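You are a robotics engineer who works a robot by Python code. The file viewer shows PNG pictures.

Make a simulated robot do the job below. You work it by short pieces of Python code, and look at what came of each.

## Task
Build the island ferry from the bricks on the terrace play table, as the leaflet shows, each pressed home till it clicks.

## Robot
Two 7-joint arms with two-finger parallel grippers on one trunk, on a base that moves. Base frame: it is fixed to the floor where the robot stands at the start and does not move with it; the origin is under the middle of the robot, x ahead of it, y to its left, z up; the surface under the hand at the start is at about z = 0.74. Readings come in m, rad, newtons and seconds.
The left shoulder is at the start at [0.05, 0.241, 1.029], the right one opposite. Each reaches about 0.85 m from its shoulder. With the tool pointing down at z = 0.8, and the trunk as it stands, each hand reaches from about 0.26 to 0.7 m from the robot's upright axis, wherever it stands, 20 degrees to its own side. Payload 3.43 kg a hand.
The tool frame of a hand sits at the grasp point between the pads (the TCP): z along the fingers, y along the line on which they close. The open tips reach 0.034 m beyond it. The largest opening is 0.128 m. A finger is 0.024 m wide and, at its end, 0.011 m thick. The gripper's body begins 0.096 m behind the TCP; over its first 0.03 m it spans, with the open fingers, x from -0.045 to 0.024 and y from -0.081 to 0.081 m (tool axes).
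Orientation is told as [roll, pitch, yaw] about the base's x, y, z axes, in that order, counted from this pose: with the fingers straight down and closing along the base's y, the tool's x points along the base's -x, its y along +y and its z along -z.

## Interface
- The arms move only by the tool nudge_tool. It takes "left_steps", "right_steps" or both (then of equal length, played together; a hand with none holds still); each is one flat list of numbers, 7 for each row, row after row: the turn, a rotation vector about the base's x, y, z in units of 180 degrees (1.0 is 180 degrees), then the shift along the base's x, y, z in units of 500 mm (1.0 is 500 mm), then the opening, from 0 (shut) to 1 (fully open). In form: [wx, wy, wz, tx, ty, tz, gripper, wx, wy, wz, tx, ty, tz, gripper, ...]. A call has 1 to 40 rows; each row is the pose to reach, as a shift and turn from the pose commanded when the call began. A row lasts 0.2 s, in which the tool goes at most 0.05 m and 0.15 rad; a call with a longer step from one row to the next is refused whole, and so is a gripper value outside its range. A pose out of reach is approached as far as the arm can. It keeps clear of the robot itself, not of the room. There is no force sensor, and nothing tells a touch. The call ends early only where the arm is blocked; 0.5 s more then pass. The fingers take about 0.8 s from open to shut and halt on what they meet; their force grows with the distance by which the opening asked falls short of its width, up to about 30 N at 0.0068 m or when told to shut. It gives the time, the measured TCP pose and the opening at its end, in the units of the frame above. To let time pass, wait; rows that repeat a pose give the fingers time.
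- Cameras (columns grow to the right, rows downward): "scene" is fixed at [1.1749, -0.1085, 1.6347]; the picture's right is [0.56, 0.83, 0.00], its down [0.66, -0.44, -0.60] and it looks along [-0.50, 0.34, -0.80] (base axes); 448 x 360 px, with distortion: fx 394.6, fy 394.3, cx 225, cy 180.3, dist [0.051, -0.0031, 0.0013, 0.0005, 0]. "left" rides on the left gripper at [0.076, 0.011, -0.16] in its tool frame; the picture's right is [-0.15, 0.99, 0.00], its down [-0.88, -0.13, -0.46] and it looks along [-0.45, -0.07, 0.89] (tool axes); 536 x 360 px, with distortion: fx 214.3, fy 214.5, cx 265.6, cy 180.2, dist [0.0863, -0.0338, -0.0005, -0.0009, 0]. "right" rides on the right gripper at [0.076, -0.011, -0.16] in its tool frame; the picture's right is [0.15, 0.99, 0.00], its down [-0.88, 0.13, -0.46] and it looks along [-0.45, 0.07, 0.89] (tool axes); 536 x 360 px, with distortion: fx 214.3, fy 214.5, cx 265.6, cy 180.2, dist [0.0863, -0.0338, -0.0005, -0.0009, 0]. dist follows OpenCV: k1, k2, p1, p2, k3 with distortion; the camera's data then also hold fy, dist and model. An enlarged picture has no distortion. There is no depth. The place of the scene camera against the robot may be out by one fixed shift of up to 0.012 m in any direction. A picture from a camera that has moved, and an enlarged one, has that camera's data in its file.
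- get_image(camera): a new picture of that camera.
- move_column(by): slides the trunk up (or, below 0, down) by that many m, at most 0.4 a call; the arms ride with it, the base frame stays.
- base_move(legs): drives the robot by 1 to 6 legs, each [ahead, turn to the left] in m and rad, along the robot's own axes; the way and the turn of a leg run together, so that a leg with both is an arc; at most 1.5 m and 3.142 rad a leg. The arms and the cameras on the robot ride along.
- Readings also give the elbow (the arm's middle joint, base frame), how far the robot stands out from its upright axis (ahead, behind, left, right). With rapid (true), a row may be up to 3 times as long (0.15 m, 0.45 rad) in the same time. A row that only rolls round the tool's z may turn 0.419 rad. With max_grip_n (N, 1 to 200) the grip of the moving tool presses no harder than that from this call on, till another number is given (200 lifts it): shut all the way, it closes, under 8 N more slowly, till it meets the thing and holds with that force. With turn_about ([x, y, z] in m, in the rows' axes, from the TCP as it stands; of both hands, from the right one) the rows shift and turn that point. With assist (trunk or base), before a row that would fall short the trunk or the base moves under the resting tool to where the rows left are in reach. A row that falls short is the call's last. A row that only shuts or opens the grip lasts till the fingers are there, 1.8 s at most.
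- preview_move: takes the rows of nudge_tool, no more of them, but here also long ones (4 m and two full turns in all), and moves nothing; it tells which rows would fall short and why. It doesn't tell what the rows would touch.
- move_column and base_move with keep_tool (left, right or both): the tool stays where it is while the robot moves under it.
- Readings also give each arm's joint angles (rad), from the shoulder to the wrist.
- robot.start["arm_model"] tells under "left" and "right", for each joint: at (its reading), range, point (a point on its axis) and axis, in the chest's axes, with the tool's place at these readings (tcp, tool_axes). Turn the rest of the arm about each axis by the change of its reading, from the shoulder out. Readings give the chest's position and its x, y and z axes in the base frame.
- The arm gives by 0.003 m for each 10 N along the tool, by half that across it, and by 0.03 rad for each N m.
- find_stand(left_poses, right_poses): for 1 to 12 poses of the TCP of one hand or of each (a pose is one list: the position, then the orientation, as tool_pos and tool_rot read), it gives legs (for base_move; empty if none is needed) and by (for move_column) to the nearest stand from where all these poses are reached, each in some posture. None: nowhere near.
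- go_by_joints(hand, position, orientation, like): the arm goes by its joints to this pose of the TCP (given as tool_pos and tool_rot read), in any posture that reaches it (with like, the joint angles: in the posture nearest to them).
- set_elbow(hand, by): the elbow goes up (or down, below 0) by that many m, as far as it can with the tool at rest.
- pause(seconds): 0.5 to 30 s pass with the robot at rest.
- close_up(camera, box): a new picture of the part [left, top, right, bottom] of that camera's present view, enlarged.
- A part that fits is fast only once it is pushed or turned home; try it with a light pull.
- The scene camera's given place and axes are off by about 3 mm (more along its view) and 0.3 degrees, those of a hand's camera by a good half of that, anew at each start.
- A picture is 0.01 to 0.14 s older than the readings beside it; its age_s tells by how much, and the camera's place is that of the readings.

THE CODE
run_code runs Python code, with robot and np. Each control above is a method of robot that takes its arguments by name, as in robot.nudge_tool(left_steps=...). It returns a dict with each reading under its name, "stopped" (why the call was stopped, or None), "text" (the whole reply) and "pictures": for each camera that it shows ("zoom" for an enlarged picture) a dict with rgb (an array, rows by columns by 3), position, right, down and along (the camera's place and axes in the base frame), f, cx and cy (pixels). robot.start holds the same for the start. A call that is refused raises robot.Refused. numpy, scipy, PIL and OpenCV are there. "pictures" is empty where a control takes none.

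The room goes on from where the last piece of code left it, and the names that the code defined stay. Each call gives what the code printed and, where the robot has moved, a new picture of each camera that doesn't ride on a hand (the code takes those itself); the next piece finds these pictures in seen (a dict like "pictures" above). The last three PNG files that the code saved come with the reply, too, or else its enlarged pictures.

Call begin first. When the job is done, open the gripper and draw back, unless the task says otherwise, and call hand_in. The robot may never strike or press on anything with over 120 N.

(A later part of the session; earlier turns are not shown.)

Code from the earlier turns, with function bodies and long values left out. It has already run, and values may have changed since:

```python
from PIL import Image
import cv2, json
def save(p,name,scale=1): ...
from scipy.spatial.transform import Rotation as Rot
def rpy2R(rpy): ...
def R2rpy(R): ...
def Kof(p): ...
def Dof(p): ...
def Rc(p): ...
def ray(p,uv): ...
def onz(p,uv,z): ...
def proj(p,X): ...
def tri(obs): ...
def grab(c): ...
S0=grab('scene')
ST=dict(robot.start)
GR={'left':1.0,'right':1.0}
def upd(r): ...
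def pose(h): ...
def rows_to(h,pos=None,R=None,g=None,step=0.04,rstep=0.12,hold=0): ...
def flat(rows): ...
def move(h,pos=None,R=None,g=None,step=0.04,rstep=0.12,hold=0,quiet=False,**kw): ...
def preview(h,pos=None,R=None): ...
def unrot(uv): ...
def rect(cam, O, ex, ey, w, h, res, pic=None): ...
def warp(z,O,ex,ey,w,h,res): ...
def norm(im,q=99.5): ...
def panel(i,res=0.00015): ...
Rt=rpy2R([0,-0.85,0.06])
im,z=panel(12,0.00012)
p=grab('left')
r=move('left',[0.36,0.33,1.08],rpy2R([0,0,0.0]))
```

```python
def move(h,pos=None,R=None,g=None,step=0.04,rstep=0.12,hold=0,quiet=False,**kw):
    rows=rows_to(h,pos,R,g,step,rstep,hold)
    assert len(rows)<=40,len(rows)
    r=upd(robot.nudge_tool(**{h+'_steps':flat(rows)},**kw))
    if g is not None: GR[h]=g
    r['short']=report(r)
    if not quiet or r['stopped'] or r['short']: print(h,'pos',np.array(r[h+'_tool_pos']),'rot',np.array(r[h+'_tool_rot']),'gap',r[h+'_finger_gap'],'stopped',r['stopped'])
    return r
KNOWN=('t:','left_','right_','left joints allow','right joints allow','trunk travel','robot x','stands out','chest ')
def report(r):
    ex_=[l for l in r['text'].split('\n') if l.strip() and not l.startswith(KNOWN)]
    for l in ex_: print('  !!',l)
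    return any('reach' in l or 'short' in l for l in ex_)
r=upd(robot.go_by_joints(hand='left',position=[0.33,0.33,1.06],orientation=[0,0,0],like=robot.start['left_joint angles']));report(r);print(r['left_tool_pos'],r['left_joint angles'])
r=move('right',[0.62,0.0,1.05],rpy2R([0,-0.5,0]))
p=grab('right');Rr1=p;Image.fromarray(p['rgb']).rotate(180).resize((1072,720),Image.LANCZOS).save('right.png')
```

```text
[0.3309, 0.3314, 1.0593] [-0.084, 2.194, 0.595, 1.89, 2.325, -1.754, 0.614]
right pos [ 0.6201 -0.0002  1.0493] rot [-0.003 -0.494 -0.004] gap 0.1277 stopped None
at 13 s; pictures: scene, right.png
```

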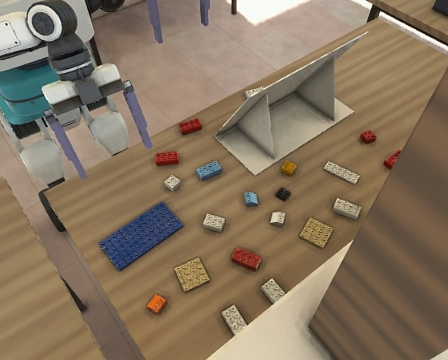

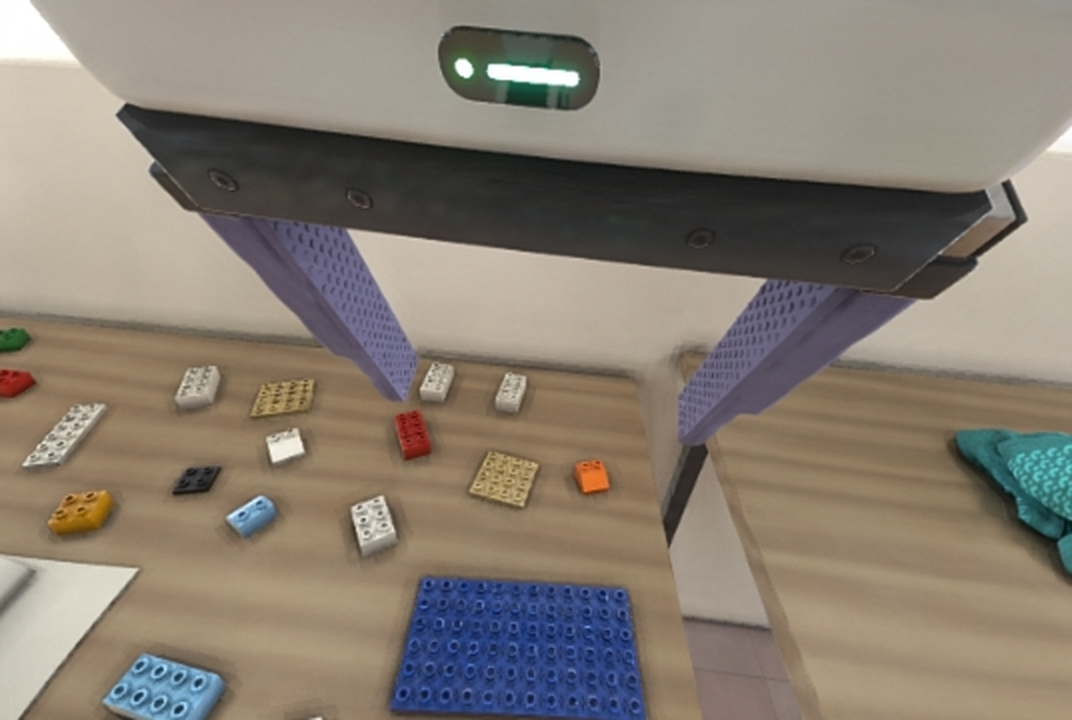

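```python
def topmap(p,x0,x1,y0,y1,z,res,grid=0.1):
    # image: up=+x, right=-y
    im=warp(p,np.array([x1,y1,z]),np.array([0,-1.,0]),np.array([-1.,0,0]),y1-y0,x1-x0,res).copy()
    if grid:
        for x in np.arange(np.ceil(x0/grid)*grid,x1,grid):
            v=int((x1-x)/res);cv2.line(im,(0,v),(im.shape[1],v),(255,255,0),1);cv2.putText(im,f'{x:.2f}',(2,v-2),0,0.45,(255,0,255),1)
        for y in np.arange(np.ceil(y0/grid)*grid,y1,grid):
            u=int((y1-y)/res);cv2.line(im,(u,0),(u,im.shape[0]),(255,255,0),1);cv2.putText(im,f'{y:.2f}',(u+2,12),0,0.45,(255,0,255),1)
    return im
Image.fromarray(topmap(S0,0.3,1.15,-0.25,0.95,0.755,0.001)).save('m1.png')
z=robot.close_up(camera='right',box=[230,20,536,224])['pictures']['zoom']
Image.fromarray(z['rgb']).rotate(180).resize((1072,720),Image.LANCZOS).save('z.png')
Image.fromarray(topmap(Rr1,0.5,1.15,-0.25,0.95,0.755,0.001)).save('m2.png')
```

```text
at 13 s; pictures: m1.png, z.png, m2.png
```

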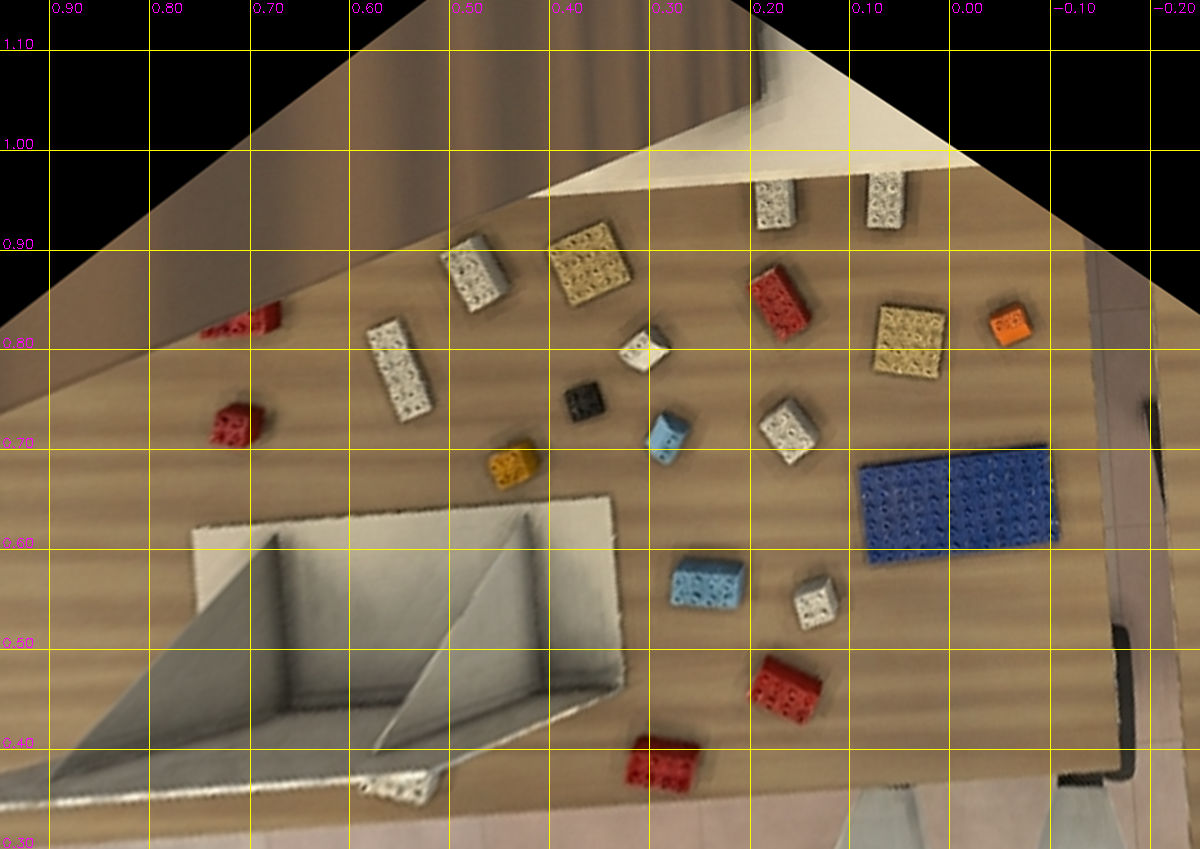

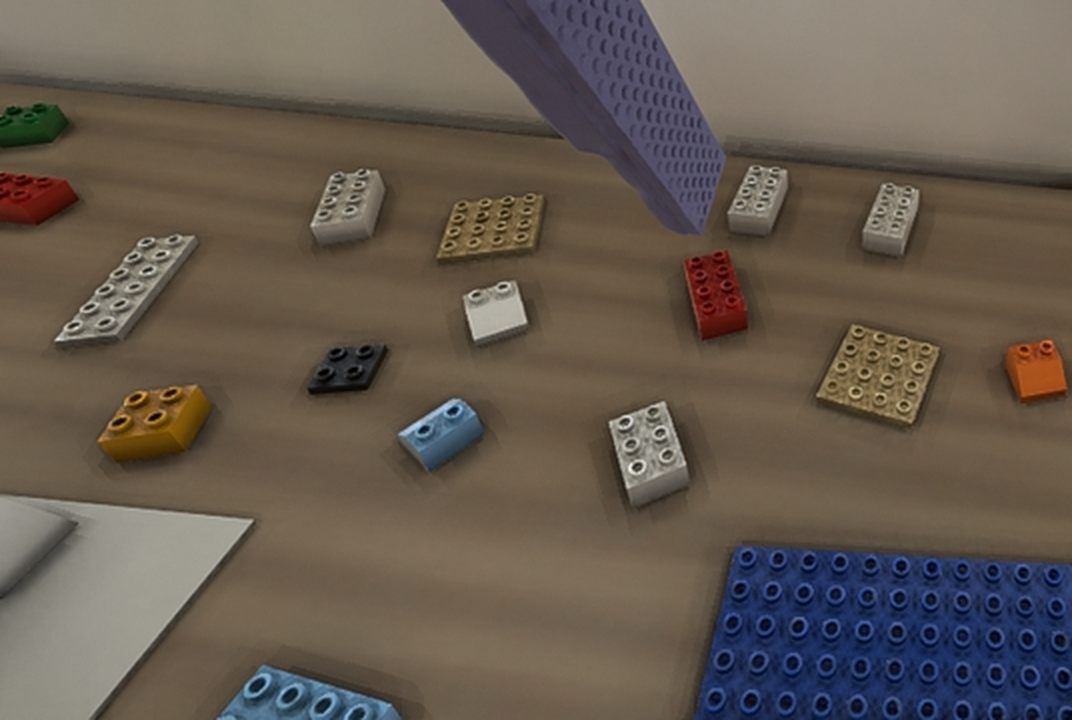

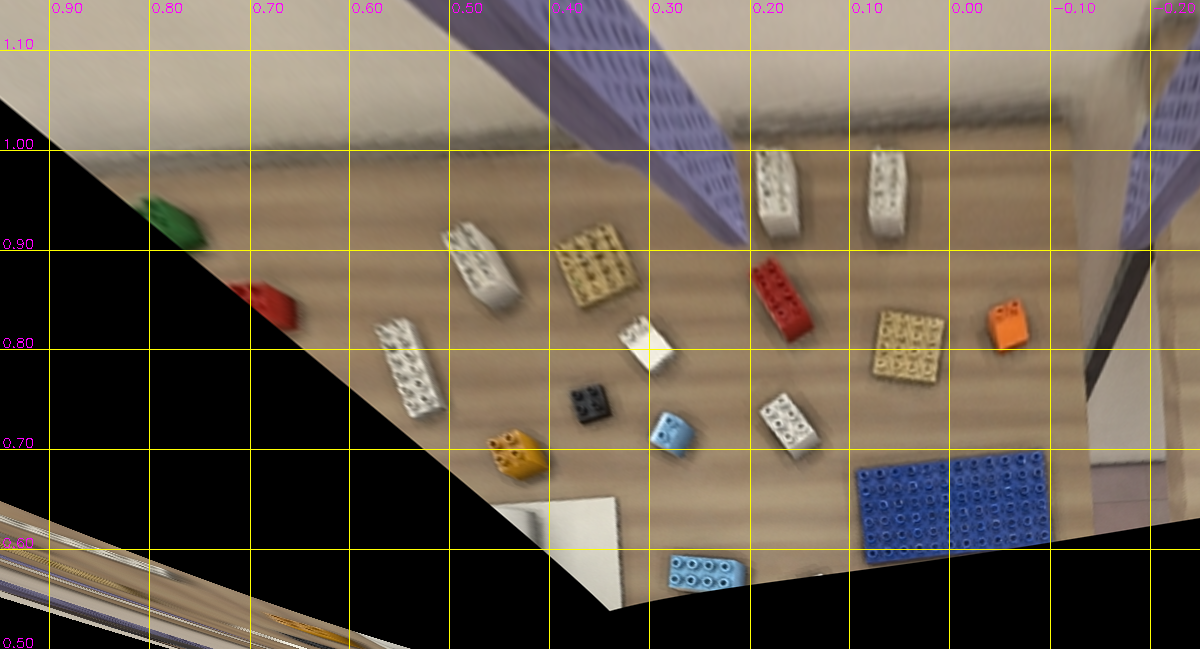

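```python
import time
AM=robot.start['arm_model']
def fk(h,q):
    m=AM[h];T=np.eye(4);pts=[]
    for i in range(7):
        a=np.array(m['axis'][i]);a=a/np.linalg.norm(a);p=np.array(m['point'][i])
        pts.append((T[:3,:3]@p+T[:3,3],T[:3,:3]@a))
        Ri=Rot.from_rotvec(a*(q[i]-m['at'][i])).as_matrix()
        Ti=np.eye(4);Ti[:3,:3]=Ri;Ti[:3,3]=p-Ri@p
        T=T@Ti
    return T[:3,:3]@np.array(m['tcp'])+T[:3,3],T[:3,:3]@np.array(m['tool_axes']).T,pts
def chest(): return np.array(ST['chest position']),np.array(ST['chest axes']).T
for h in ['left','right']:
    p,R,_=fk(h,ST[h+'_joint angles']);c,C=chest();print(c+C@p,ST[h+'_tool_pos'],R2rpy(C@R),ST[h+'_tool_rot'])
for P in [[0.955,0.175,0.785],[0.955,0.065,0.785],[0.835,0.70,0.785],[0.645,0,0.79]]:
    for h in ['left','right']:
        r=robot.find_stand(**{h+'_poses':[P+[0,0,0]]});print(P,h,r['text'])
z=robot.close_up(camera='scene',box=[0,0,224,200])['pictures']['zoom'];save(z,'z.png',2)
```

```text
[0.331  0.3294 1.0597] [0.331, 0.3311, 1.0595] [ 0.0001  0.0009 -0.0012] [0.0, 0.0, -0.002]
[ 0.6202 -0.0005  1.0499] [0.6201, -0.0002, 1.0493] [-0.0007 -0.4932 -0.003 ] [-0.003, -0.494, -0.004]
[0.955, 0.175, 0.785] left legs: [[0.0, 0.464], [0.1677, 0.0], [0.0, -1.511]]
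by: -0.1
[0.955, 0.175, 0.785] right legs: [[0.0, 0.464], [0.1677, 0.0], [0.0, 1.107]]
by: 0.0
[0.955, 0.065, 0.785] left legs: [[0.0, 0.464], [0.1677, 0.0], [0.0, -2.035]]
by: 0.0
[0.955, 0.065, 0.785] right legs: [[0.0, 0.464], [0.1677, 0.0], [0.0, 0.583]]
by: -0.1
[0.835, 0.7, 0.785] left legs: [[0.0, 1.326], [0.6185, 0.0], [0.0, -2.897]]
by: -0.1
[0.835, 0.7, 0.785] right legs: [[0.0, 1.25], [0.4743, 0.0], [0.0, 0.321]]
by: -0.1
[0.645, 0, 0.79] left legs: [[0.0, -0.785], [0.1061, 0.0], [0.0, 0.524]]
by: 0.0
[0.645, 0, 0.79] right legs: [[0.0, 0.464], [0.1677, 0.0], [0.0, -0.464]]
by: 0.0
at 13 s; pictures: scene, z.png
```

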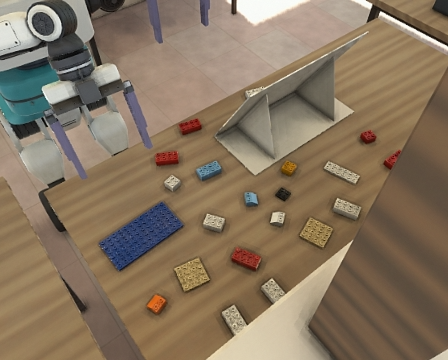

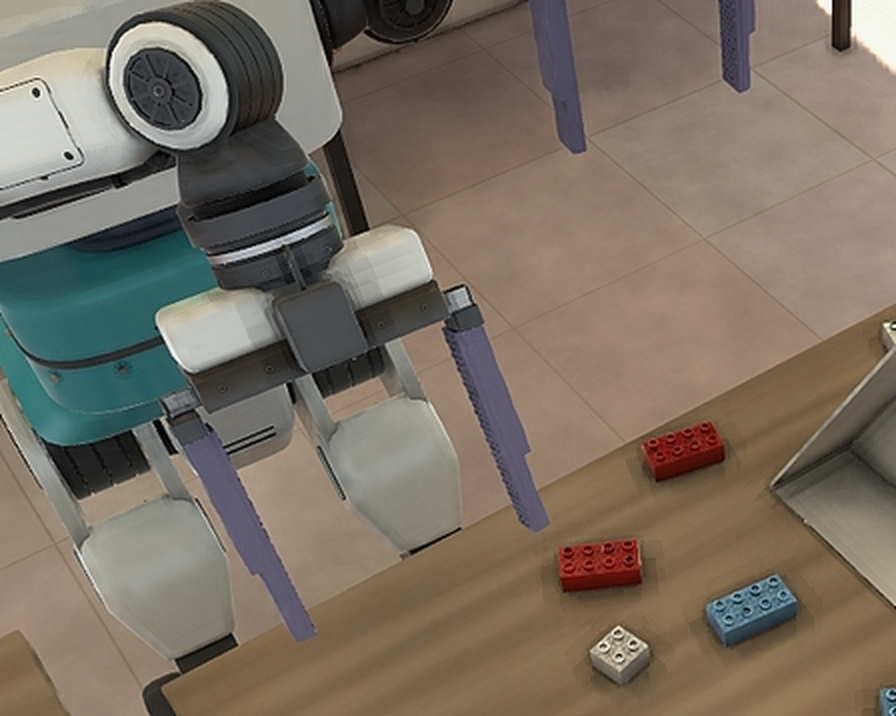

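```python
r=move('right',[0.50,-0.15,1.05],rpy2R([0,-0.2,0]))
preview('left',[0.33,0.40,1.03],rpy2R([0,-0.25,-1.9]))
r=move('left',[0.33,0.40,1.03],rpy2R([0,-0.25,-1.9]))
p=grab('left');L5=p;Image.fromarray(p['rgb']).rotate(180).resize((1072,720),Image.LANCZOS).save('left.png')
print(p['position'],p['along'])
```

```text
right pos [ 0.5001 -0.1495  1.049 ] rot [ 0.003 -0.213  0.004] gap 0.1277 stopped None
every row is in reach
left pos [0.3295 0.3988 1.0305] rot [ 0.002 -0.251 -1.903] gap 0.1281 stopped None
[0.3764 0.5015 1.1679] [-0.275  -0.601  -0.7505]
at 18 s; pictures: scene, left.png
```

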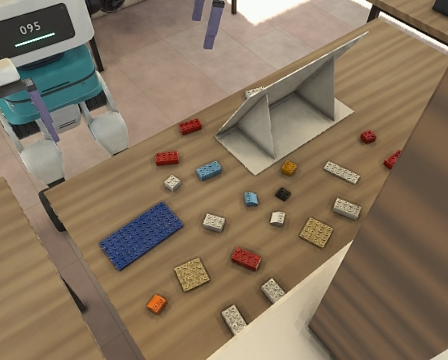

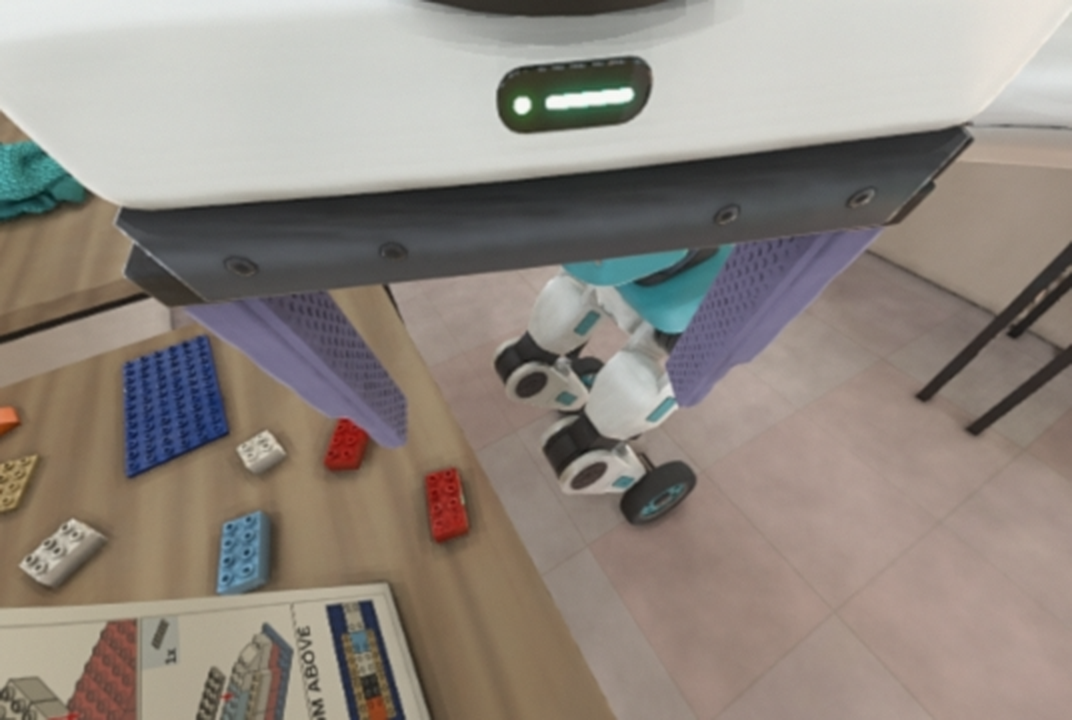

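```python
preview('left',[0.24,0.45,0.98],rpy2R([0,-0.75,-1.57]))
```

```text
every row is in reach
at 18 s; pictures: scene
```

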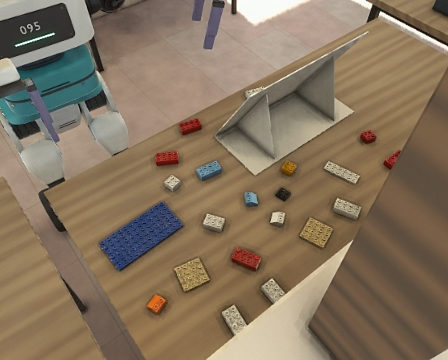

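```python
r=move('left',[0.24,0.42,0.95],rpy2R([0,-0.7,-1.57]))
p=grab('left');L6=p;Image.fromarray(p['rgb']).rotate(180).resize((1072,720),Image.LANCZOS).save('left.png')
print(p['position'],p['along'])
# elevation at y=0.1
im=warp(p,np.array([0.7,0.1,1.0]),np.array([-1.,0,0]),np.array([0,0,-1.]),1.0,1.0,0.00125).copy()
for k in range(10):
    cv2.line(im,(k*80,0),(k*80,800),(255,255,0),1);cv2.putText(im,f'{0.7-k*.1:.1f}',(k*80+2,12),0,0.45,(255,0,255),1)
    cv2.line(im,(0,k*80),(800,k*80),(255,255,0),1);cv2.putText(im,f'{1-k*.1:.1f}',(2,k*80-2),0,0.45,(255,0,255),1)
Image.fromarray(im).save('m.png')
```

```text
left pos [0.2388 0.4198 0.951 ] rot [ 0.007 -0.712 -1.566] gap 0.1281 stopped None
[0.2497 0.5814 1.0219] [-0.0559 -0.9228 -0.3813]
at 21 s; pictures: scene, left.png, m.png
```

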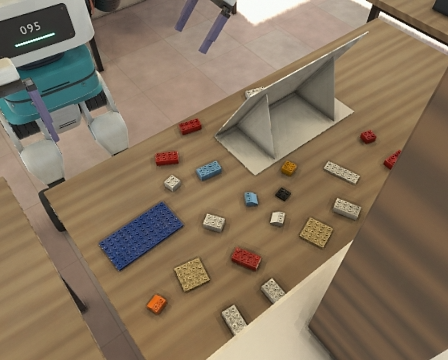

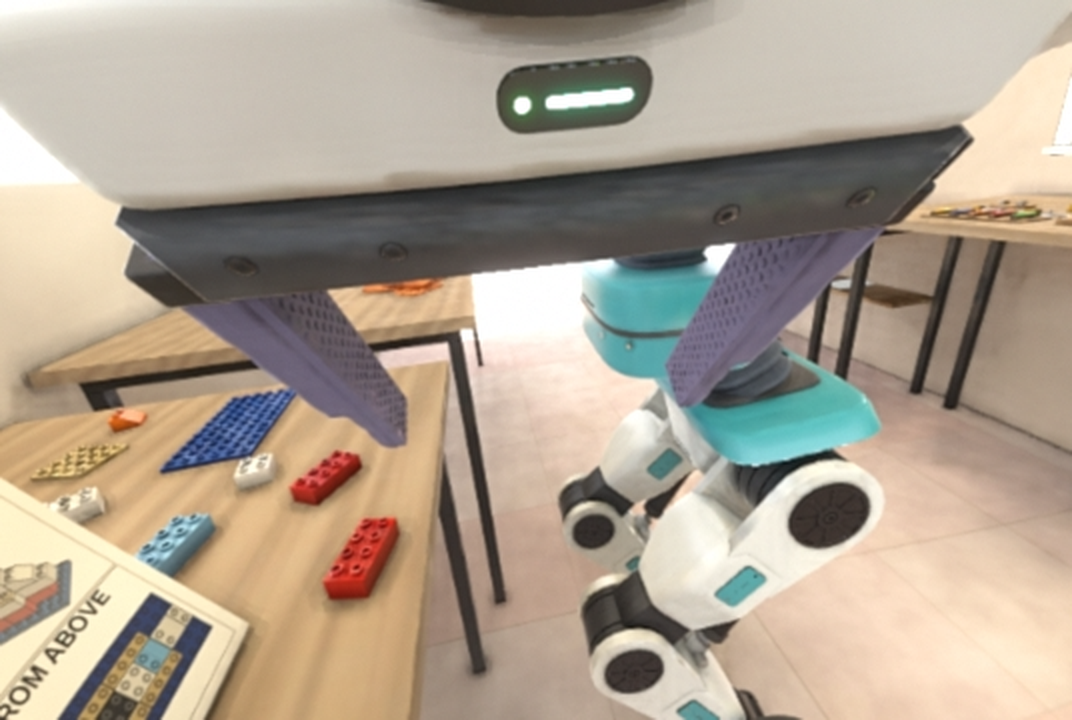

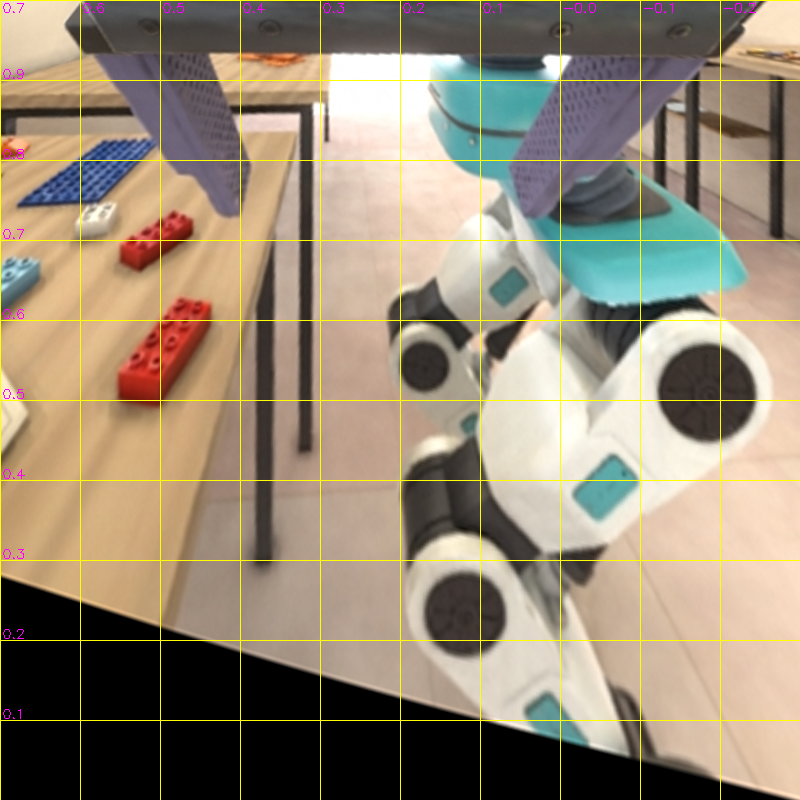

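```python
r=move('left',[0.30,0.36,1.05],rpy2R([0,-0.1,-0.3]))
r=move('right',[0.36,-0.25,1.03],rpy2R([0,-0.1,0]))
r=upd(robot.move_column(by=0.08));report(r)
print(r['text'])
```

```text
left pos [0.3008 0.3596 1.0498] rot [-0.011 -0.089 -0.298] gap 0.1281 stopped None
right pos [ 0.3618 -0.251   1.0307] rot [ 0.011 -0.107  0.001] gap 0.1277 stopped None
t: 26.5
left_tool_pos: [0.3, 0.3587, 1.1306]
left_tool_rot: [-0.009, -0.087, -0.298]
left_finger_gap: 0.1281
left_joint angles: [0.333, 2.328, 0.086, 2.018, 2.426, -1.548, 0.079]
left_elbow: [-0.0006, 0.4651, 1.33]
right_tool_pos: [0.362, -0.2508, 1.1088]
right_tool_rot: [0.009, -0.102, 0.0]
right_finger_gap: 0.1277
right_joint angles: [2.162, 1.004, -1.487, 1.995, -1.101, 1.894, -2.059]
right_elbow: [0.2032, -0.4899, 1.2238]
trunk travel left (down, up): [-0.292, 0.109]
robot x, y, heading: [-0.0032, 0.0006, 0.0]
stands out: [0.396, 0.28, 0.538, 0.555]
chest position: [0.0004, -0.0002, 1.1204]
chest axes: [[1.0, 0.0, -0.0001], [0.0, 1.0, 0.0], [0.0001, 0.0, 1.0]]
at 26 s; pictures: scene
```

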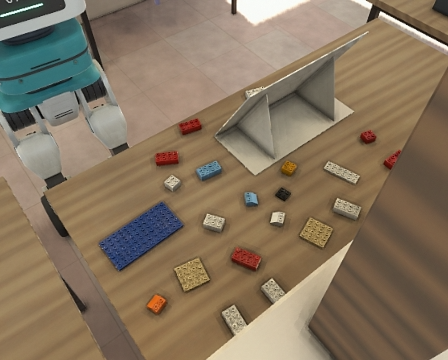

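```python
r=upd(robot.base_move(legs=[[0,0.9],[0.153,0],[0,-0.84],[0.055,0]]));report(r)
print(r['text'])
```

```text
t: 33.2
left_tool_pos: [0.4332, 0.4956, 1.1292]
left_tool_rot: [-0.009, -0.086, -0.251]
left_finger_gap: 0.1281
left_joint angles: [0.332, 2.328, 0.089, 2.016, 2.426, -1.552, 0.079]
left_elbow: [0.1279, 0.5879, 1.3269]
right_tool_pos: [0.5231, -0.1125, 1.1094]
right_tool_rot: [0.009, -0.1, 0.051]
right_finger_gap: 0.1277
right_joint angles: [2.162, 1.004, -1.484, 1.993, -1.101, 1.895, -2.061]
right_elbow: [0.3757, -0.3616, 1.2242]
trunk travel left (down, up): [-0.291, 0.11]
robot x, y, heading: [0.1479, 0.1229, 0.047]
stands out: [0.396, 0.28, 0.538, 0.555]
chest position: [0.1514, 0.1201, 1.1202]
chest axes: [[0.9989, 0.0469, -0.0006], [-0.0469, 0.9989, 0.0], [0.0006, 0.0, 1.0]]
at 33 s; pictures: scene
```

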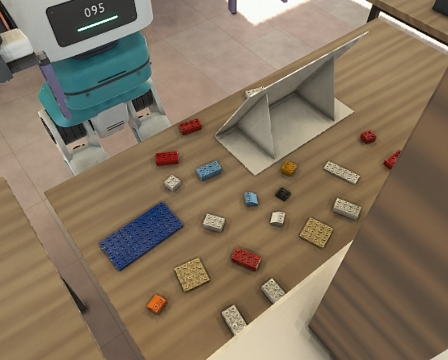

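```python
def zoomat(cam,X,half,pic=None):
    # enlarged picture centred on 3D points X (list) with margin half (px)
    pic=pic or grab(cam)
    c=proj(pic,X);Hh,Ww=pic['rgb'].shape[:2]
    box=[max(0,c[:,0].min()-half),max(0,c[:,1].min()-half),min(Ww,c[:,0].max()+half),min(Hh,c[:,1].max()+half)]
    z=robot.close_up(camera=cam,box=[float(round(b)) for b in box])['pictures']['zoom']
    return z
def show(p,name,s=2,rot=True):
    im=Image.fromarray(np.array(p['rgb']))
    if rot: im=im.rotate(180)
    im.resize((int(im.width*s),int(im.height*s)),Image.LANCZOS).save(name)
r=move('right',[0.645,-0.005,0.85],rpy2R([0,0,0.115]))
print(r['right_joint angles'],r['right_elbow'])
p=grab('right');show(p,'right.png')
z=zoomat('right',[[0.645,-0.005,0.75]],45,p);show(z,'z.png');print({k:v for k,v in z.items() if k!='rgb'},z['rgb'].shape)
print({k:v for k,v in p.items() if k!='rgb'})
```

```text
right pos [ 0.6457 -0.0041  0.8504] rot [-0.001 -0.002  0.111] gap 0.1277 stopped None
[1.641, 0.576, -1.766, 1.625, -1.524, 1.412, -2.168] [0.4891, -0.2559, 1.1329]
{'position': array([ 0.5699, -0.0232,  1.0106]), 'right': array([-0.2565,  0.9665, -0.0021]), 'down': array([0.8596, 0.2292, 0.4567]), 'along': array([ 0.4419,  0.1154, -0.8896]), 'f': 862.1, 'cx': 270.1, 'cy': 337.9, 'age_s': 0.032} (357, 536, 3)
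{'position': array([ 0.5699, -0.0232,  1.0106]), 'right': array([-0.2565,  0.9665, -0.0021]), 'down': array([0.8596, 0.2292, 0.4567]), 'along': array([ 0.4419,  0.1154, -0.8896]), 'f': 214.3, 'cx': 265.6, 'cy': 180.2, 'fy': 214.5, 'dist': array([ 0.0863, -0.0338, -0.0005, -0.0009,  0.    ]), 'model': 'radial', 'age_s': 0.032}
at 35 s; pictures: scene, right.png, z.png
```

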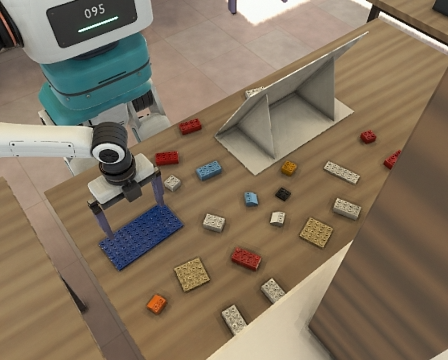

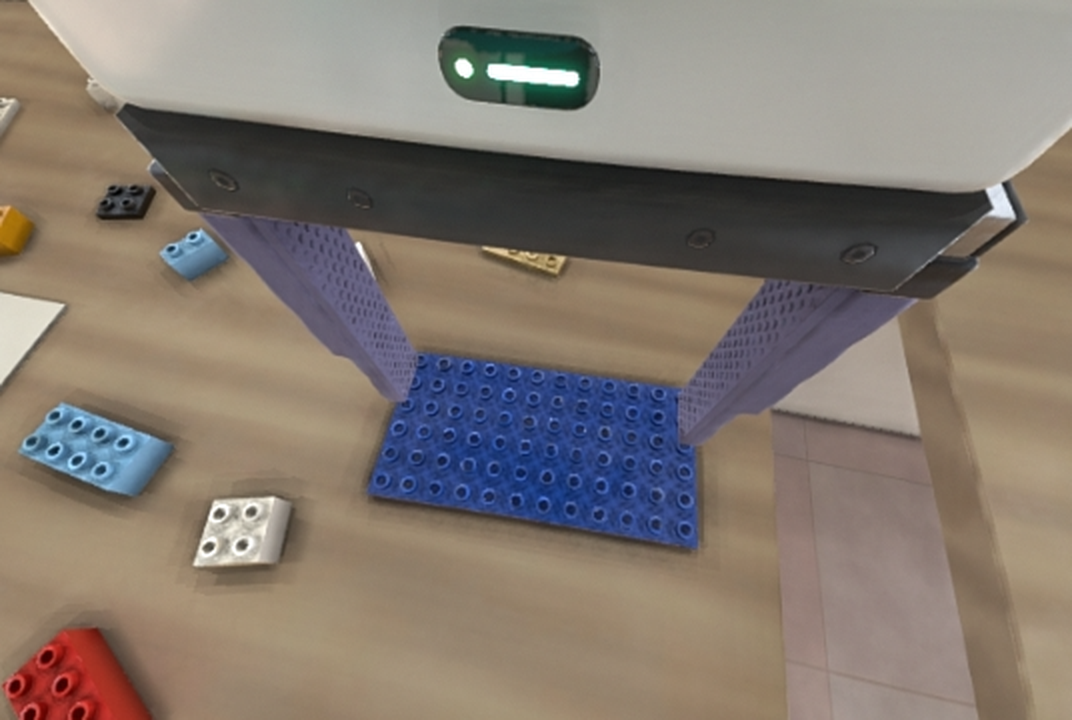

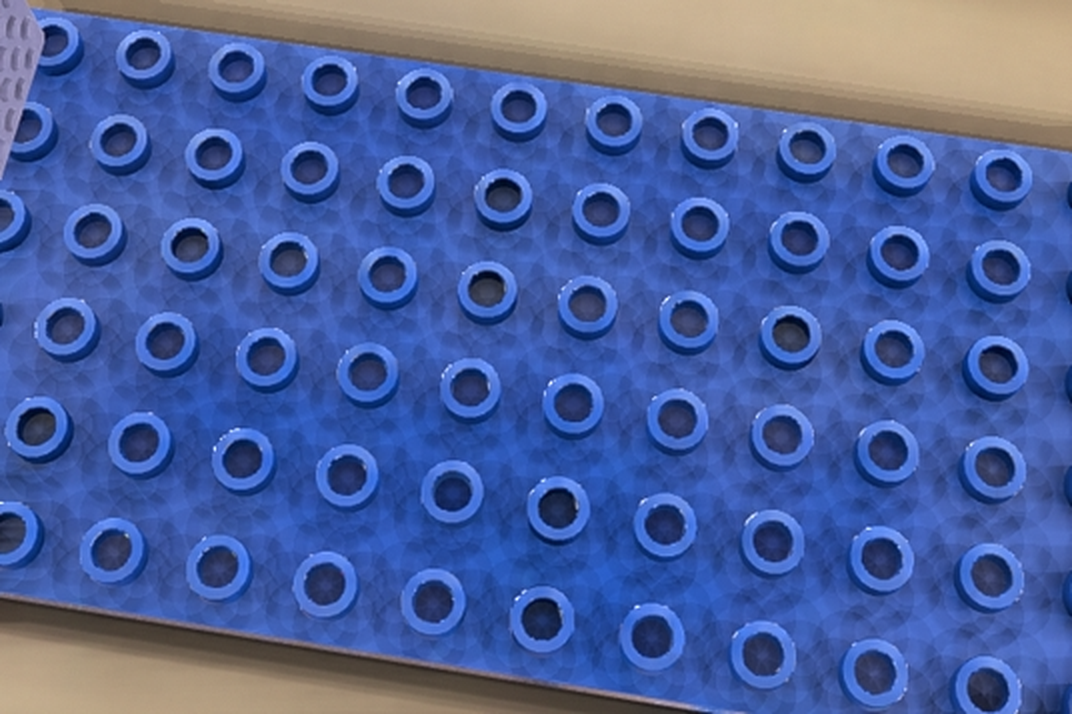

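```python
CAL={'left':np.zeros(6),'right':np.zeros(6)}   # rotvec (cam axes), shift (cam axes)
def corr(p,c):
    q=dict(p);R=Rc(p);R2=R@Rot.from_rotvec(c[:3]).as_matrix()
    q['position']=np.array(p['position'])+R@c[3:6];q['right'],q['down'],q['along']=R2.T
    return q
def ringtpl(res,ri=0.00295,ro=0.0047):
    n=int(np.ceil(0.0052/res));y,x=np.mgrid[-n:n+1,-n:n+1]*res;r=np.hypot(x,y)
    pos=np.clip((r-ri)/0.0003,0,1)*np.clip((ro-0.0003-r)/0.0004,0,1)
    neg=np.clip((ri-r)/0.0003,0,1)*np.clip((r-0.0015)/0.0005,0,1)
    return (pos/pos.sum()-neg/neg.sum()).astype(np.float32)
def inview(p,X,m=8):
    uv=proj(p,X);Hh,Ww=p['rgb'].shape[:2]
    return (uv[:,0]>m)&(uv[:,0]<Ww-m)&(uv[:,1]>m)&(uv[:,1]<Hh-m)
def stud_at(p,X,search=0.004,res=0.0002,ax=None):
    ex_,ey_=(np.array([1.,0,0]),np.array([0,1.,0])) if ax is None else ax
    hw=search+0.0056;n=int(round(hw/res));hw=n*res
    im=warp(p,X-ex_*hw-ey_*hw,ex_,ey_,2*hw+res*1.01,2*hw+res*1.01,res).astype(np.float32)
    g=np.log(im.max(2)*0.5+im.mean(2)*0.5+12)
    T=ringtpl(res);c=cv2.matchTemplate(g,T,cv2.TM_CCORR);m=(T.shape[0]-1)//2
    j,i=np.unravel_index(np.argmax(c),c.shape)
    if j in(0,c.shape[0]-1) or i in(0,c.shape[1]-1): return None
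    cen=np.array([i+m,j+m],float)
    # refine on the inner edge
    gs=cv2.GaussianBlur(g,(0,0),0.8)
    th=np.linspace(0,2*np.pi,36,endpoint=False);rr=np.arange(0.0020,0.00401,0.00005)/res
    for it in range(2):
        xs=cen[0]+np.cos(th)[:,None]*rr;ys=cen[1]+np.sin(th)[:,None]*rr
        pr=cv2.remap(gs,xs.astype(np.float32),ys.astype(np.float32),cv2.INTER_CUBIC)
        d=cv2.GaussianBlur(np.gradient(pr,axis=1),(9,1),2);k=d.argmax(1);w=d.max(1);re=rr[k]
        ok=(k>0)&(k<len(rr)-1)&(w>0)
        if ok.sum()<14: return None
        A=np.c_[np.cos(th),np.sin(th),np.ones(36)];ww=ok*1.0
        for _ in range(5):
            s=np.linalg.lstsq(A*ww[:,None],re*ww,rcond=None)[0];e=(re-A@s)*res
            ww=ok/np.sqrt(1+(e/0.00015)**2)
        cen=cen+s[:2]
    inl=((np.abs(e)<0.00025)&ok).mean()
    Y=X+ex_*(cen[0]*res-hw)+ey_*(cen[1]*res-hw)
    return dict(X=Y,uv=proj(p,Y)[0],score=float(c.max()),rad=s[2]*res,inl=inl)
def rz(a): return Rot.from_euler('z',a).as_matrix()
PITCH=0.016
def gridpts(cx,cy,z,yaw,nx,ny,pitch=None):
    pitch=pitch or PITCH
    i,j=np.meshgrid((np.arange(nx)-(nx-1)/2)*pitch,(np.arange(ny)-(ny-1)/2)*pitch,indexing='ij')
    L=np.c_[i.ravel(),j.ravel(),np.zeros(i.size)]
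    return L@rz(yaw).T+np.array([cx,cy,z]),L
G,Lc=gridpts(0.644,-0.004,0.751,0.115,6,12)
t0=time.time()
out=[(k,stud_at(z,X,0.006)) for k,X in enumerate(G) if inview(z,X,25)[0]]
print(time.time()-t0)
for k,o in out[:40:3]:
    if o: print(k,(o['X']-G[k])*1000,round(o['score'],2),round(o['rad']*1000,2),o['inl'])
```

```text
0.49088096618652344
4 [2.7942 1.2215 0.    ] 0.81 2.92 1.0
7 [3.1736 1.2241 0.    ] 0.76 2.95 1.0
13 [2.4035 1.0909 0.    ] 0.76 2.95 1.0
16 [2.7674 1.0777 0.    ] 0.77 2.92 0.9722222222222222
19 [3.1023 1.0617 0.    ] 0.75 2.96 0.9444444444444444
25 [2.3953 0.9722 0.    ] 0.8 2.94 1.0
28 [2.8103 0.9488 0.    ] 0.73 2.96 1.0
31 [3.1198 0.9053 0.    ] 0.69 2.96 0.9722222222222222
34 [3.4944 0.9248 0.    ] 0.77 2.95 1.0
39 [2.5491 0.8068 0.    ] 1.02 2.9 1.0
42 [2.9428 0.8313 0.    ] 1.04 2.91 0.9444444444444444
45 [3.3238 0.7895 0.    ] 0.98 2.91 1.0
50 [2.4751 0.7039 0.    ] 0.86 2.94 1.0
53 [2.8366 0.6992 0.    ] 0.78 2.95 1.0
at 35 s; pictures: none, as the robot has not moved
```

```python
def plateview(cam,G):
    p=grab(cam)
    z=zoomat(cam,G,6,p);obs=[]
    for k,X in enumerate(G):
        if inview(z,X,14)[0]:
            o=stud_at(corr(z,CAL[cam]),X,0.005)
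            if o and o['score']>0.4 and o['inl']>0.8 and abs(o['rad']-0.00295)<0.0003: obs.append((k,o['uv']))
    return dict(z=z,obs=obs,pose=pose(cam),q=list(ST[cam+'_joint angles']))
G,Lc=gridpts(0.647,-0.003,0.751,0.115,6,12)
views=[]
for pos,rpy in [([0.645,-0.005,0.85],[0,0,0.115]),([0.645,-0.005,0.83],[0,0,0.75]),([0.66,0.0,0.93],[0,0,0.115]),([0.645,-0.005,0.83],[0,0,-0.7]),([0.645,-0.005,0.83],[0,0,-1.455]),([0.64,-0.04,0.90],[0,-0.3,-1.455]),([0.645,-0.005,0.83],[0,0,-2.2]),([0.645,-0.005,0.83],[0,0,-3.03]),([0.62,-0.005,0.90],[0,0,-3.03]),([0.645,-0.005,0.86],[0,0,-1.455]),([0.66,-0.005,0.85],[0,-0.35,0.115]),([0.65,-0.005,0.83],[0.3,0,0.115])]:
    r=move('right',pos,rpy2R(rpy),quiet=True)
    if r['short'] or r['stopped']: break
    upd(robot.pause(seconds=0.5))
    v=plateview('right',G);views.append(v);print(ST['right_tool_pos'],ST['right_tool_rot'],len(v['obs']),v['z']['f'],ST['chest position'])
```

```text
[0.6437, -0.0061, 0.8493] [-0.001, -0.005, 0.112] 67 700.1 [0.1501, 0.1212, 1.1173]
[0.6449, -0.0051, 0.8314] [0.006, 0.004, 0.758] 67 463.6 [0.15, 0.1212, 1.1173]
[0.6602, 0.0007, 0.9294] [-0.007, -0.001, 0.111] 72 865.2 [0.1502, 0.1207, 1.1245]
[0.645, -0.0034, 0.8302] [0.003, 0.0, -0.698] 68 483.0 [0.1502, 0.1207, 1.1245]
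[0.6466, -0.0066, 0.8297] [-0.001, 0.001, -1.453] 69 438.9 [0.1492, 0.1203, 1.128]
[0.6377, -0.0395, 0.8998] [0.003, -0.301, -1.459] 58 559.3 [0.1492, 0.1203, 1.128]
[0.6466, -0.0057, 0.8293] [-0.004, -0.001, -2.199] 69 429.8 [0.1485, 0.1207, 1.1217]
[0.6447, -0.0045, 0.8308] [0.002, 0.002, -3.031] 66 650.6 [0.1509, 0.1214, 1.126]
[0.6189, -0.0044, 0.9016] [0.002, 0.002, -3.029] 72 779.4 [0.151, 0.1214, 1.126]
[0.6457, -0.007, 0.8585] [-0.001, -0.006, -1.454] 69 482.0 [0.1501, 0.1208, 1.1274]
[0.6605, -0.0049, 0.8503] [0.003, -0.344, 0.113] 72 593.4 [0.1502, 0.1208, 1.1277]
[0.6483, -0.0036, 0.8293] [0.295, 0.0, 0.114] 65 638.5 [0.1501, 0.1208, 1.1277]
at 61 s; pictures: scene, 127_zoom.png, 131_zoom.png, 135_zoom.png
```

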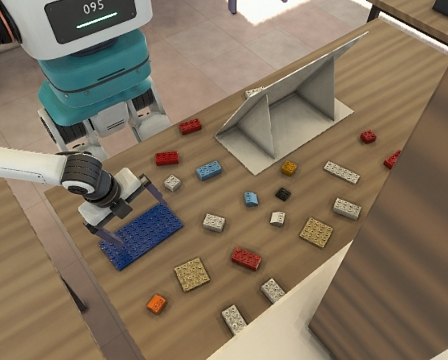

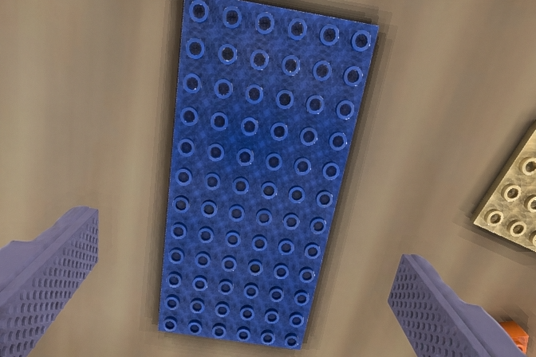

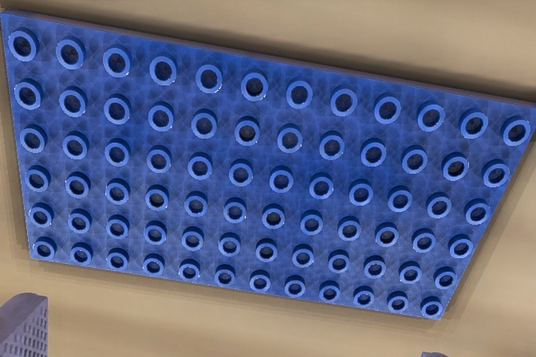

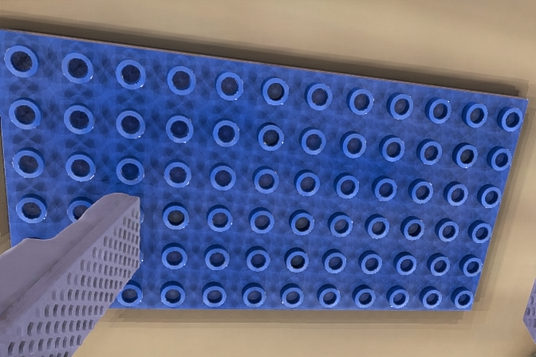

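```python
from scipy.optimize import least_squares
def resid(x,views,per=None):
    G_,_=gridpts(x[6],x[7],x[8],x[9],6,12,x[10]);out=[]
    for n,v in enumerate(views):
        z=corr(v['z'],x[:6])
        if per is not None: z=corr(z,per[n])
        ks=[k for k,_ in v['obs']];uv=np.array([u for _,u in v['obs']])
        out.append(((proj(z,G_[ks])-uv)/z['f']*0.25*1000).ravel())
    return out
x0=np.r_[np.zeros(6),0.647,-0.003,0.751,0.115,0.016]
s=least_squares(lambda x:np.concatenate(resid(x,views)),x0,x_scale=1e-3,loss='soft_l1',f_scale=0.5)
print(s.x*1000);print([round(float(np.sqrt((r_**2).mean())),2) for r_ in resid(s.x,views)])
# per-view pose errors
for n,v in enumerate(views):
    t=least_squares(lambda d:resid(s.x,[v],[d])[0],np.zeros(6),x_scale=1e-3,loss='soft_l1',f_scale=0.1)
    R=Rc(v['z']);print(n,'rot',R@t.x[:3]*1000,'shift',R@t.x[3:]*1000,'rms',round(float(np.sqrt((t.fun**2).mean())),3),'mean err',resid(s.x,[v])[0].reshape(-1,2).mean(0))
def tiny(): Image.new('RGB',(8,8)).save('t.png')
tiny()
```

```text
[ -3.7335 -10.4948  -0.3918   3.5774  -2.2505  -3.2474 646.3367  -2.5252 746.2753 102.5071  16.2964]
[0.19, 0.63, 0.22, 0.44, 0.71, 0.23, 0.92, 0.41, 0.12, 0.78, 0.19, 0.09]
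0 rot [7.6493 2.7985 0.3868] shift [ 0.6056 -1.9841  0.7697] rms 0.03 mean err [0.1672 0.0962]
1 rot [3.8814 9.6525 1.2096] shift [ 2.5493 -0.1269  0.0557] rms 0.048 mean err [0.5274 0.6912]
2 rot [8.207  2.6328 0.7517] shift [ 0.5026 -3.1757  0.7274] rms 0.024 mean err [-0.0749 -0.2652]
3 rot [ 7.2022 -5.9118  2.8223] shift [-1.3922 -2.6699 -0.7848] rms 0.04 mean err [-0.4717  0.2769]
4 rot [ 5.3026 -8.851   1.0148] shift [-2.4885 -0.3333  0.4269] rms 0.046 mean err [ 0.0582 -0.9788]
5 rot [ 2.1112 -7.6109  3.3076] shift [-2.463  -0.5464  1.104 ] rms 0.033 mean err [0.1194 0.2223]
6 rot [-4.4701 -8.6791  0.398 ] shift [-1.6305  2.3179 -0.003 ] rms 0.05 mean err [-0.0567 -1.2655]
7 rot [-7.9147 -2.8    -0.338 ] shift [-0.7663  1.4268 -0.6166] rms 0.03 mean err [0.5361 0.0171]
8 rot [-7.6616 -2.0373  0.6267] shift [-0.4987  2.6212  0.6071] rms 0.023 mean err [-0.0285 -0.0705]
9 rot [ 2.9991 -8.8738  0.1952] shift [-2.68   -2.1008 -0.3213] rms 0.049 mean err [-0.4808  0.9549]
10 rot [5.4109 1.6858 2.4664] shift [ 0.7438 -1.6421 -0.6893] rms 0.031 mean err [-0.1157 -0.0985]
11 rot [ 6.5763 -0.4935  0.6435] shift [ 0.0379 -1.6285 -0.836 ] rms 0.029 mean err [-0.0759  0.0076]
at 61 s; pictures: t.png
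```

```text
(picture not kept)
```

```python
def pnp(v,L):
    z=v['z'];ks=[k for k,_ in v['obs']];uv=np.array([u for _,u in v['obs']])
    G_=L@rz(0.1025).T+np.array([0.6463,-0.0025,0.751])
    t=least_squares(lambda d:(proj(corr(z,d),G_[ks])-uv).ravel(),np.zeros(6),x_scale=1e-3,loss='soft_l1',f_scale=0.3)
    q=corr(z,t.x)
    return rz(0.1025).T@Rc(q),rz(0.1025).T@(q['position']-np.array([0.6463,-0.0025,0.751]))
def he(views,fixscale=True,ret=False):
    P=[pnp(v,Lc) for v in views]
    def f(x):
        out=[];Rp=Rot.from_rotvec([x[11],x[12],0]).as_matrix()@rz(x[9]);sc=1 if fixscale else x[10]
        for v,(R,t) in zip(views,P):
            q=corr(v['z'],x[:6]);Rt=Rp@R;tt=Rp@t*sc+x[6:9]
            dR=Rt@Rc(q).T
            tcp=v['pose'][0];d=dR@(tcp-q['position'])+tt-tcp
            out.append(np.r_[d/0.0006,Rot.from_matrix(dR).as_rotvec()/0.002])
        return np.r_[np.ravel(out),x[:3]/0.004,x[3:6]/0.003,(x[10]-1)/0.05,x[11:13]/0.002]
    s=least_squares(f,np.r_[np.zeros(6),0.6463,-0.0025,0.751,0.1025,1,0,0],x_scale=1e-3)
    print(s.x*1000,s.cost);print(np.sqrt(np.diag(np.linalg.inv(s.jac.T@s.jac)))*1000)
    if ret: print(s.fun[:6*len(views)].reshape(-1,6)*np.array([.6,.6,.6,2,2,2]))
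    return s.x
he(views,False);xr=he(views,True,True)
tiny()
```

```text
[  -2.9841   -0.0163   -1.5585    0.7509   -2.2427   -1.2953  646.2357   -2.5986  747.2475  107.6236 1007.8989    0.1783    0.3813] 19.250274210051682
[0.6165 1.5054 2.4157 0.3061 0.6033 1.1408 0.2003 0.2004 1.3726 2.8061 4.8642 0.5953 0.5948]
[  -2.9869   -0.0241   -1.5477    0.7674   -2.101    -0.3183  646.2073   -2.6163  748.5362  107.61   1000.        0.1703    0.3812] 20.56880122515451
[ 0.6166  1.5057  2.4162  0.3045  0.5969  0.9692  0.1993  0.1998  1.1199  2.8067 50.      0.5953  0.5949]
[[-0.0204  0.1169  0.7785 -0.4447  0.1897 -0.3432]
 [ 0.1857  1.103   0.2637 -0.784   2.7345  0.5537]
 [-0.4189 -0.9883 -0.7299  0.0616 -0.0287  0.0743]
 [ 0.1574 -0.6737 -0.2394 -0.5091 -1.5609  2.1639]
 [-0.1428  0.6442  0.638   2.4789 -0.1755  0.3199]
 [ 0.1193  0.3758  0.1787 -0.4693 -1.042   0.3417]
 [ 0.4745  1.0145  0.4083 -0.9042 -0.1767 -0.268 ]
 [-0.2432 -0.8093 -0.2526  0.5494  0.5512 -1.0155]
 [ 0.417   0.1956 -0.248   0.8177  1.3135 -0.0488]
 [-0.4029 -1.5173 -0.4616  0.1378 -0.2005 -0.5121]
 [ 0.1086  0.2347 -0.6907 -0.2675 -0.6392 -0.7772]
 [-0.2342  0.3039  0.3549 -1.7564 -1.3678 -0.3673]]
at 61 s; pictures: t.png
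```

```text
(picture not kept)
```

```python
CAL['right']=xr[:6]
ZT=0.7380; HB=0.0192; HP=0.0064; HS=0.004
def studsL(kind):
    # part frame: origin at centre of underside, x along the long side (slope: falls toward +x)
    nx,ny,h=KIND[kind]
    _,L=gridpts(0,0,0,0,nx,ny)
    if kind=='slope': L=L[L[:,0]<0]
    return L+np.array([0,0,h+HS])
KIND={'2x4':(4,2,HB),'2x3':(3,2,HB),'2x2':(2,2,HB),'slope':(2,2,HB),'p4x4':(4,4,HP),'p2x6':(6,2,HP),'p2x2':(2,2,HP),'base':(12,6,HP)}
def zoomc(cam,X,m=6):
    return corr(zoomat(cam,X,m,corr(grab(cam),CAL[cam])),CAL[cam])
def coarse(p,kind,xy,search=0.02,yaw=None,zb=None,dyaw=0.5):
    L=studsL(kind);zb=ZT if zb is None else zb;res=0.0004
    hw=np.abs(L[:,:2]).max()*1.42+search+0.008;n=int(hw/res);hw=n*res
    O=np.array([xy[0]-hw,xy[1]-hw,zb+L[0,2]])
    im=warp(p,O,np.array([1.,0,0]),np.array([0,1.,0]),2*hw,2*hw,res).astype(np.float32)
    g=np.log(im.max(2)*0.5+im.mean(2)*0.5+12);c=cv2.filter2D(g,-1,ringtpl(res));c[cv2.erode((im.max(2)>0).astype(np.uint8),np.ones((27,27)))==0]=0
    c=cv2.GaussianBlur(cv2.dilate(c,np.ones((3,3))),(0,0),1.0);c=np.clip(c,-1,0.6)
    s=int(search/res);best=(-9,)
    for a in (np.arange(0,np.pi,0.02) if yaw is None else yaw+np.arange(-dyaw,dyaw,0.02)):
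        P=np.round((L@rz(a).T)[:,:2]/res).astype(int)+n;acc=0
        for i,j in P: acc=acc+c[j-s:j+s+1,i-s:i+s+1]
        j,i=np.unravel_index(acc.argmax(),acc.shape)
        if acc.max()/len(L)>best[0]: best=(acc.max()/len(L),xy[0]+(i-s)*res,xy[1]+(j-s)*res,a)
    return best
def detect(p,Xs,search=0.003,ax=None,minscore=0.15):
    obs=[]
    for k,X in enumerate(Xs):
        if inview(p,X,p['f']*0.018)[0]:
            o=stud_at(p,X,search,ax=ax)
            if o and o['score']>minscore and o['inl']>0.55 and abs(o['rad']-0.00295)<0.0004: obs.append((k,o['uv']))
    return obs
def fitobs(sets,L,R,t,sig):
    # sets: [(picture, obs)], sig: prior sigmas (x,y,z,rx,ry,rz); the turn is about the studs' centre
    sig=np.array(sig,float);c=L.mean(0);tc=R@c+t
    def mk(d):
        R2=Rot.from_rotvec(d[3:]).as_matrix()@R;return R2,tc+d[:3]-R2@c
    def f(d,pri=True):
        R2,t2=mk(d);out=[]
        for p,obs in sets:
            if not obs: continue
            X=L[[k for k,_ in obs]]@R2.T+t2
            dist=np.linalg.norm(X-p['position'],axis=1)[:,None]
            out.append(((proj(p,X)-np.array([u for _,u in obs]))/p['f']*dist/0.00006).ravel())
        out=np.concatenate(out)
        if not pri: return out
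        return np.r_[np.sign(out)*np.sqrt(2*4*np.log1p(out**2/8)),d/sig]
    s=least_squares(lambda d:np.r_[f(d,False)/3,d/sig],np.zeros(6),x_scale=1e-3,loss='soft_l1')
    s=least_squares(f,s.x,x_scale=1e-3)
    e=np.linalg.norm(f(s.x,False).reshape(-1,2),axis=1)*0.06
    return mk(s.x)+(e,)
FLAT=[.1,.1,.002,1e-5,1e-5,1]
def yawof(R): return np.arctan2(R[1,0],R[0,0])
def pr(name,R,t,e=None):
    print(name,'t',np.round(t*1000,2),'rpy',np.round(Rot.from_matrix(R).as_euler('xyz'),4),'' if e is None else f'n {len(e)} med {np.median(e):.3f} max {e.max():.2f}')
def boxc(kind,R,t):
    nx,ny,h=KIND[kind]
    return np.array([[sx*nx*0.008,sy*ny*0.008,z] for z in(0,h) for sx,sy in[(-1,-1),(1,-1),(1,1),(-1,1)]])@R.T+t
def overlay(p,items,name=None,s=2,rot=True):
    im=cv2.resize(np.array(p['rgb']),None,fx=s,fy=s,interpolation=cv2.INTER_CUBIC)
    for kind,R,t in items:
        c=((proj(p,boxc(kind,R,t))+0.5)*s-0.5)
        for a,b in[(0,1),(1,2),(2,3),(3,0),(4,5),(5,6),(6,7),(7,4),(0,4),(1,5),(2,6),(3,7)]:
            cv2.line(im,tuple((c[a]*16).astype(int)),tuple((c[b]*16).astype(int)),(0,255,0),1,cv2.LINE_AA,4)
        for u in (proj(p,studsL(kind)@R.T+t)+0.5)*s-0.5: cv2.circle(im,tuple((u*16).astype(int)),32,(255,255,0),-1,cv2.LINE_AA,4)
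    if rot: im=im[::-1,::-1]
    if name: Image.fromarray(im).save(name)
    return im
def locate(cam,kind,xy,yaw=None,search=0.02,zb=None,name='z.png',sig=FLAT):
    zb=ZT if zb is None else zb;L=studsL(kind);hw=np.abs(L[:,:2]).max()+search*0.6+0.01
    z=zoomc(cam,[[xy[0]+a*hw,xy[1]+b*hw,zb+L[0,2]] for a in(-1,1) for b in(-1,1)],2)
    sc,x,y,a=coarse(z,kind,xy,search,yaw,zb);R=rz(a);t=np.array([x,y,zb])
    z=zoomc(cam,boxc(kind,R,t),14)
    obs=detect(z,L@R.T+t);R,t,e=fitobs([(z,obs)],L,R,t,sig)
    pr(f'{kind} (score {sc:.2f})',R,t,e)
    if name: overlay(z,[(kind,R,t)],name,1.5)
    return R,t,z
r=move('right',[0.55,0.08,0.88],rpy2R([0,0,-0.39]))
r=move('right',[0.458,0.165,0.835],rpy2R([0,0,-0.39]));print(r['right_joint angles'])
Rb,tb,z=locate('right','2x4',[0.458,0.165])
```

```text
right pos [0.5512 0.0787 0.8815] rot [-0.001 -0.005 -0.391] gap 0.1277 stopped None
right pos [0.4574 0.1657 0.833 ] rot [ 0.     0.001 -0.39 ] gap 0.1277 stopped None
[1.689, 0.108, -1.84, 1.939, -1.55, 1.29, -0.892]
2x4 (score 0.59) t [466.01 170.29 737.89] rpy [-0.    -0.     1.113] n 8 med 0.017 max 0.03
at 64 s; pictures: scene, z.png
```

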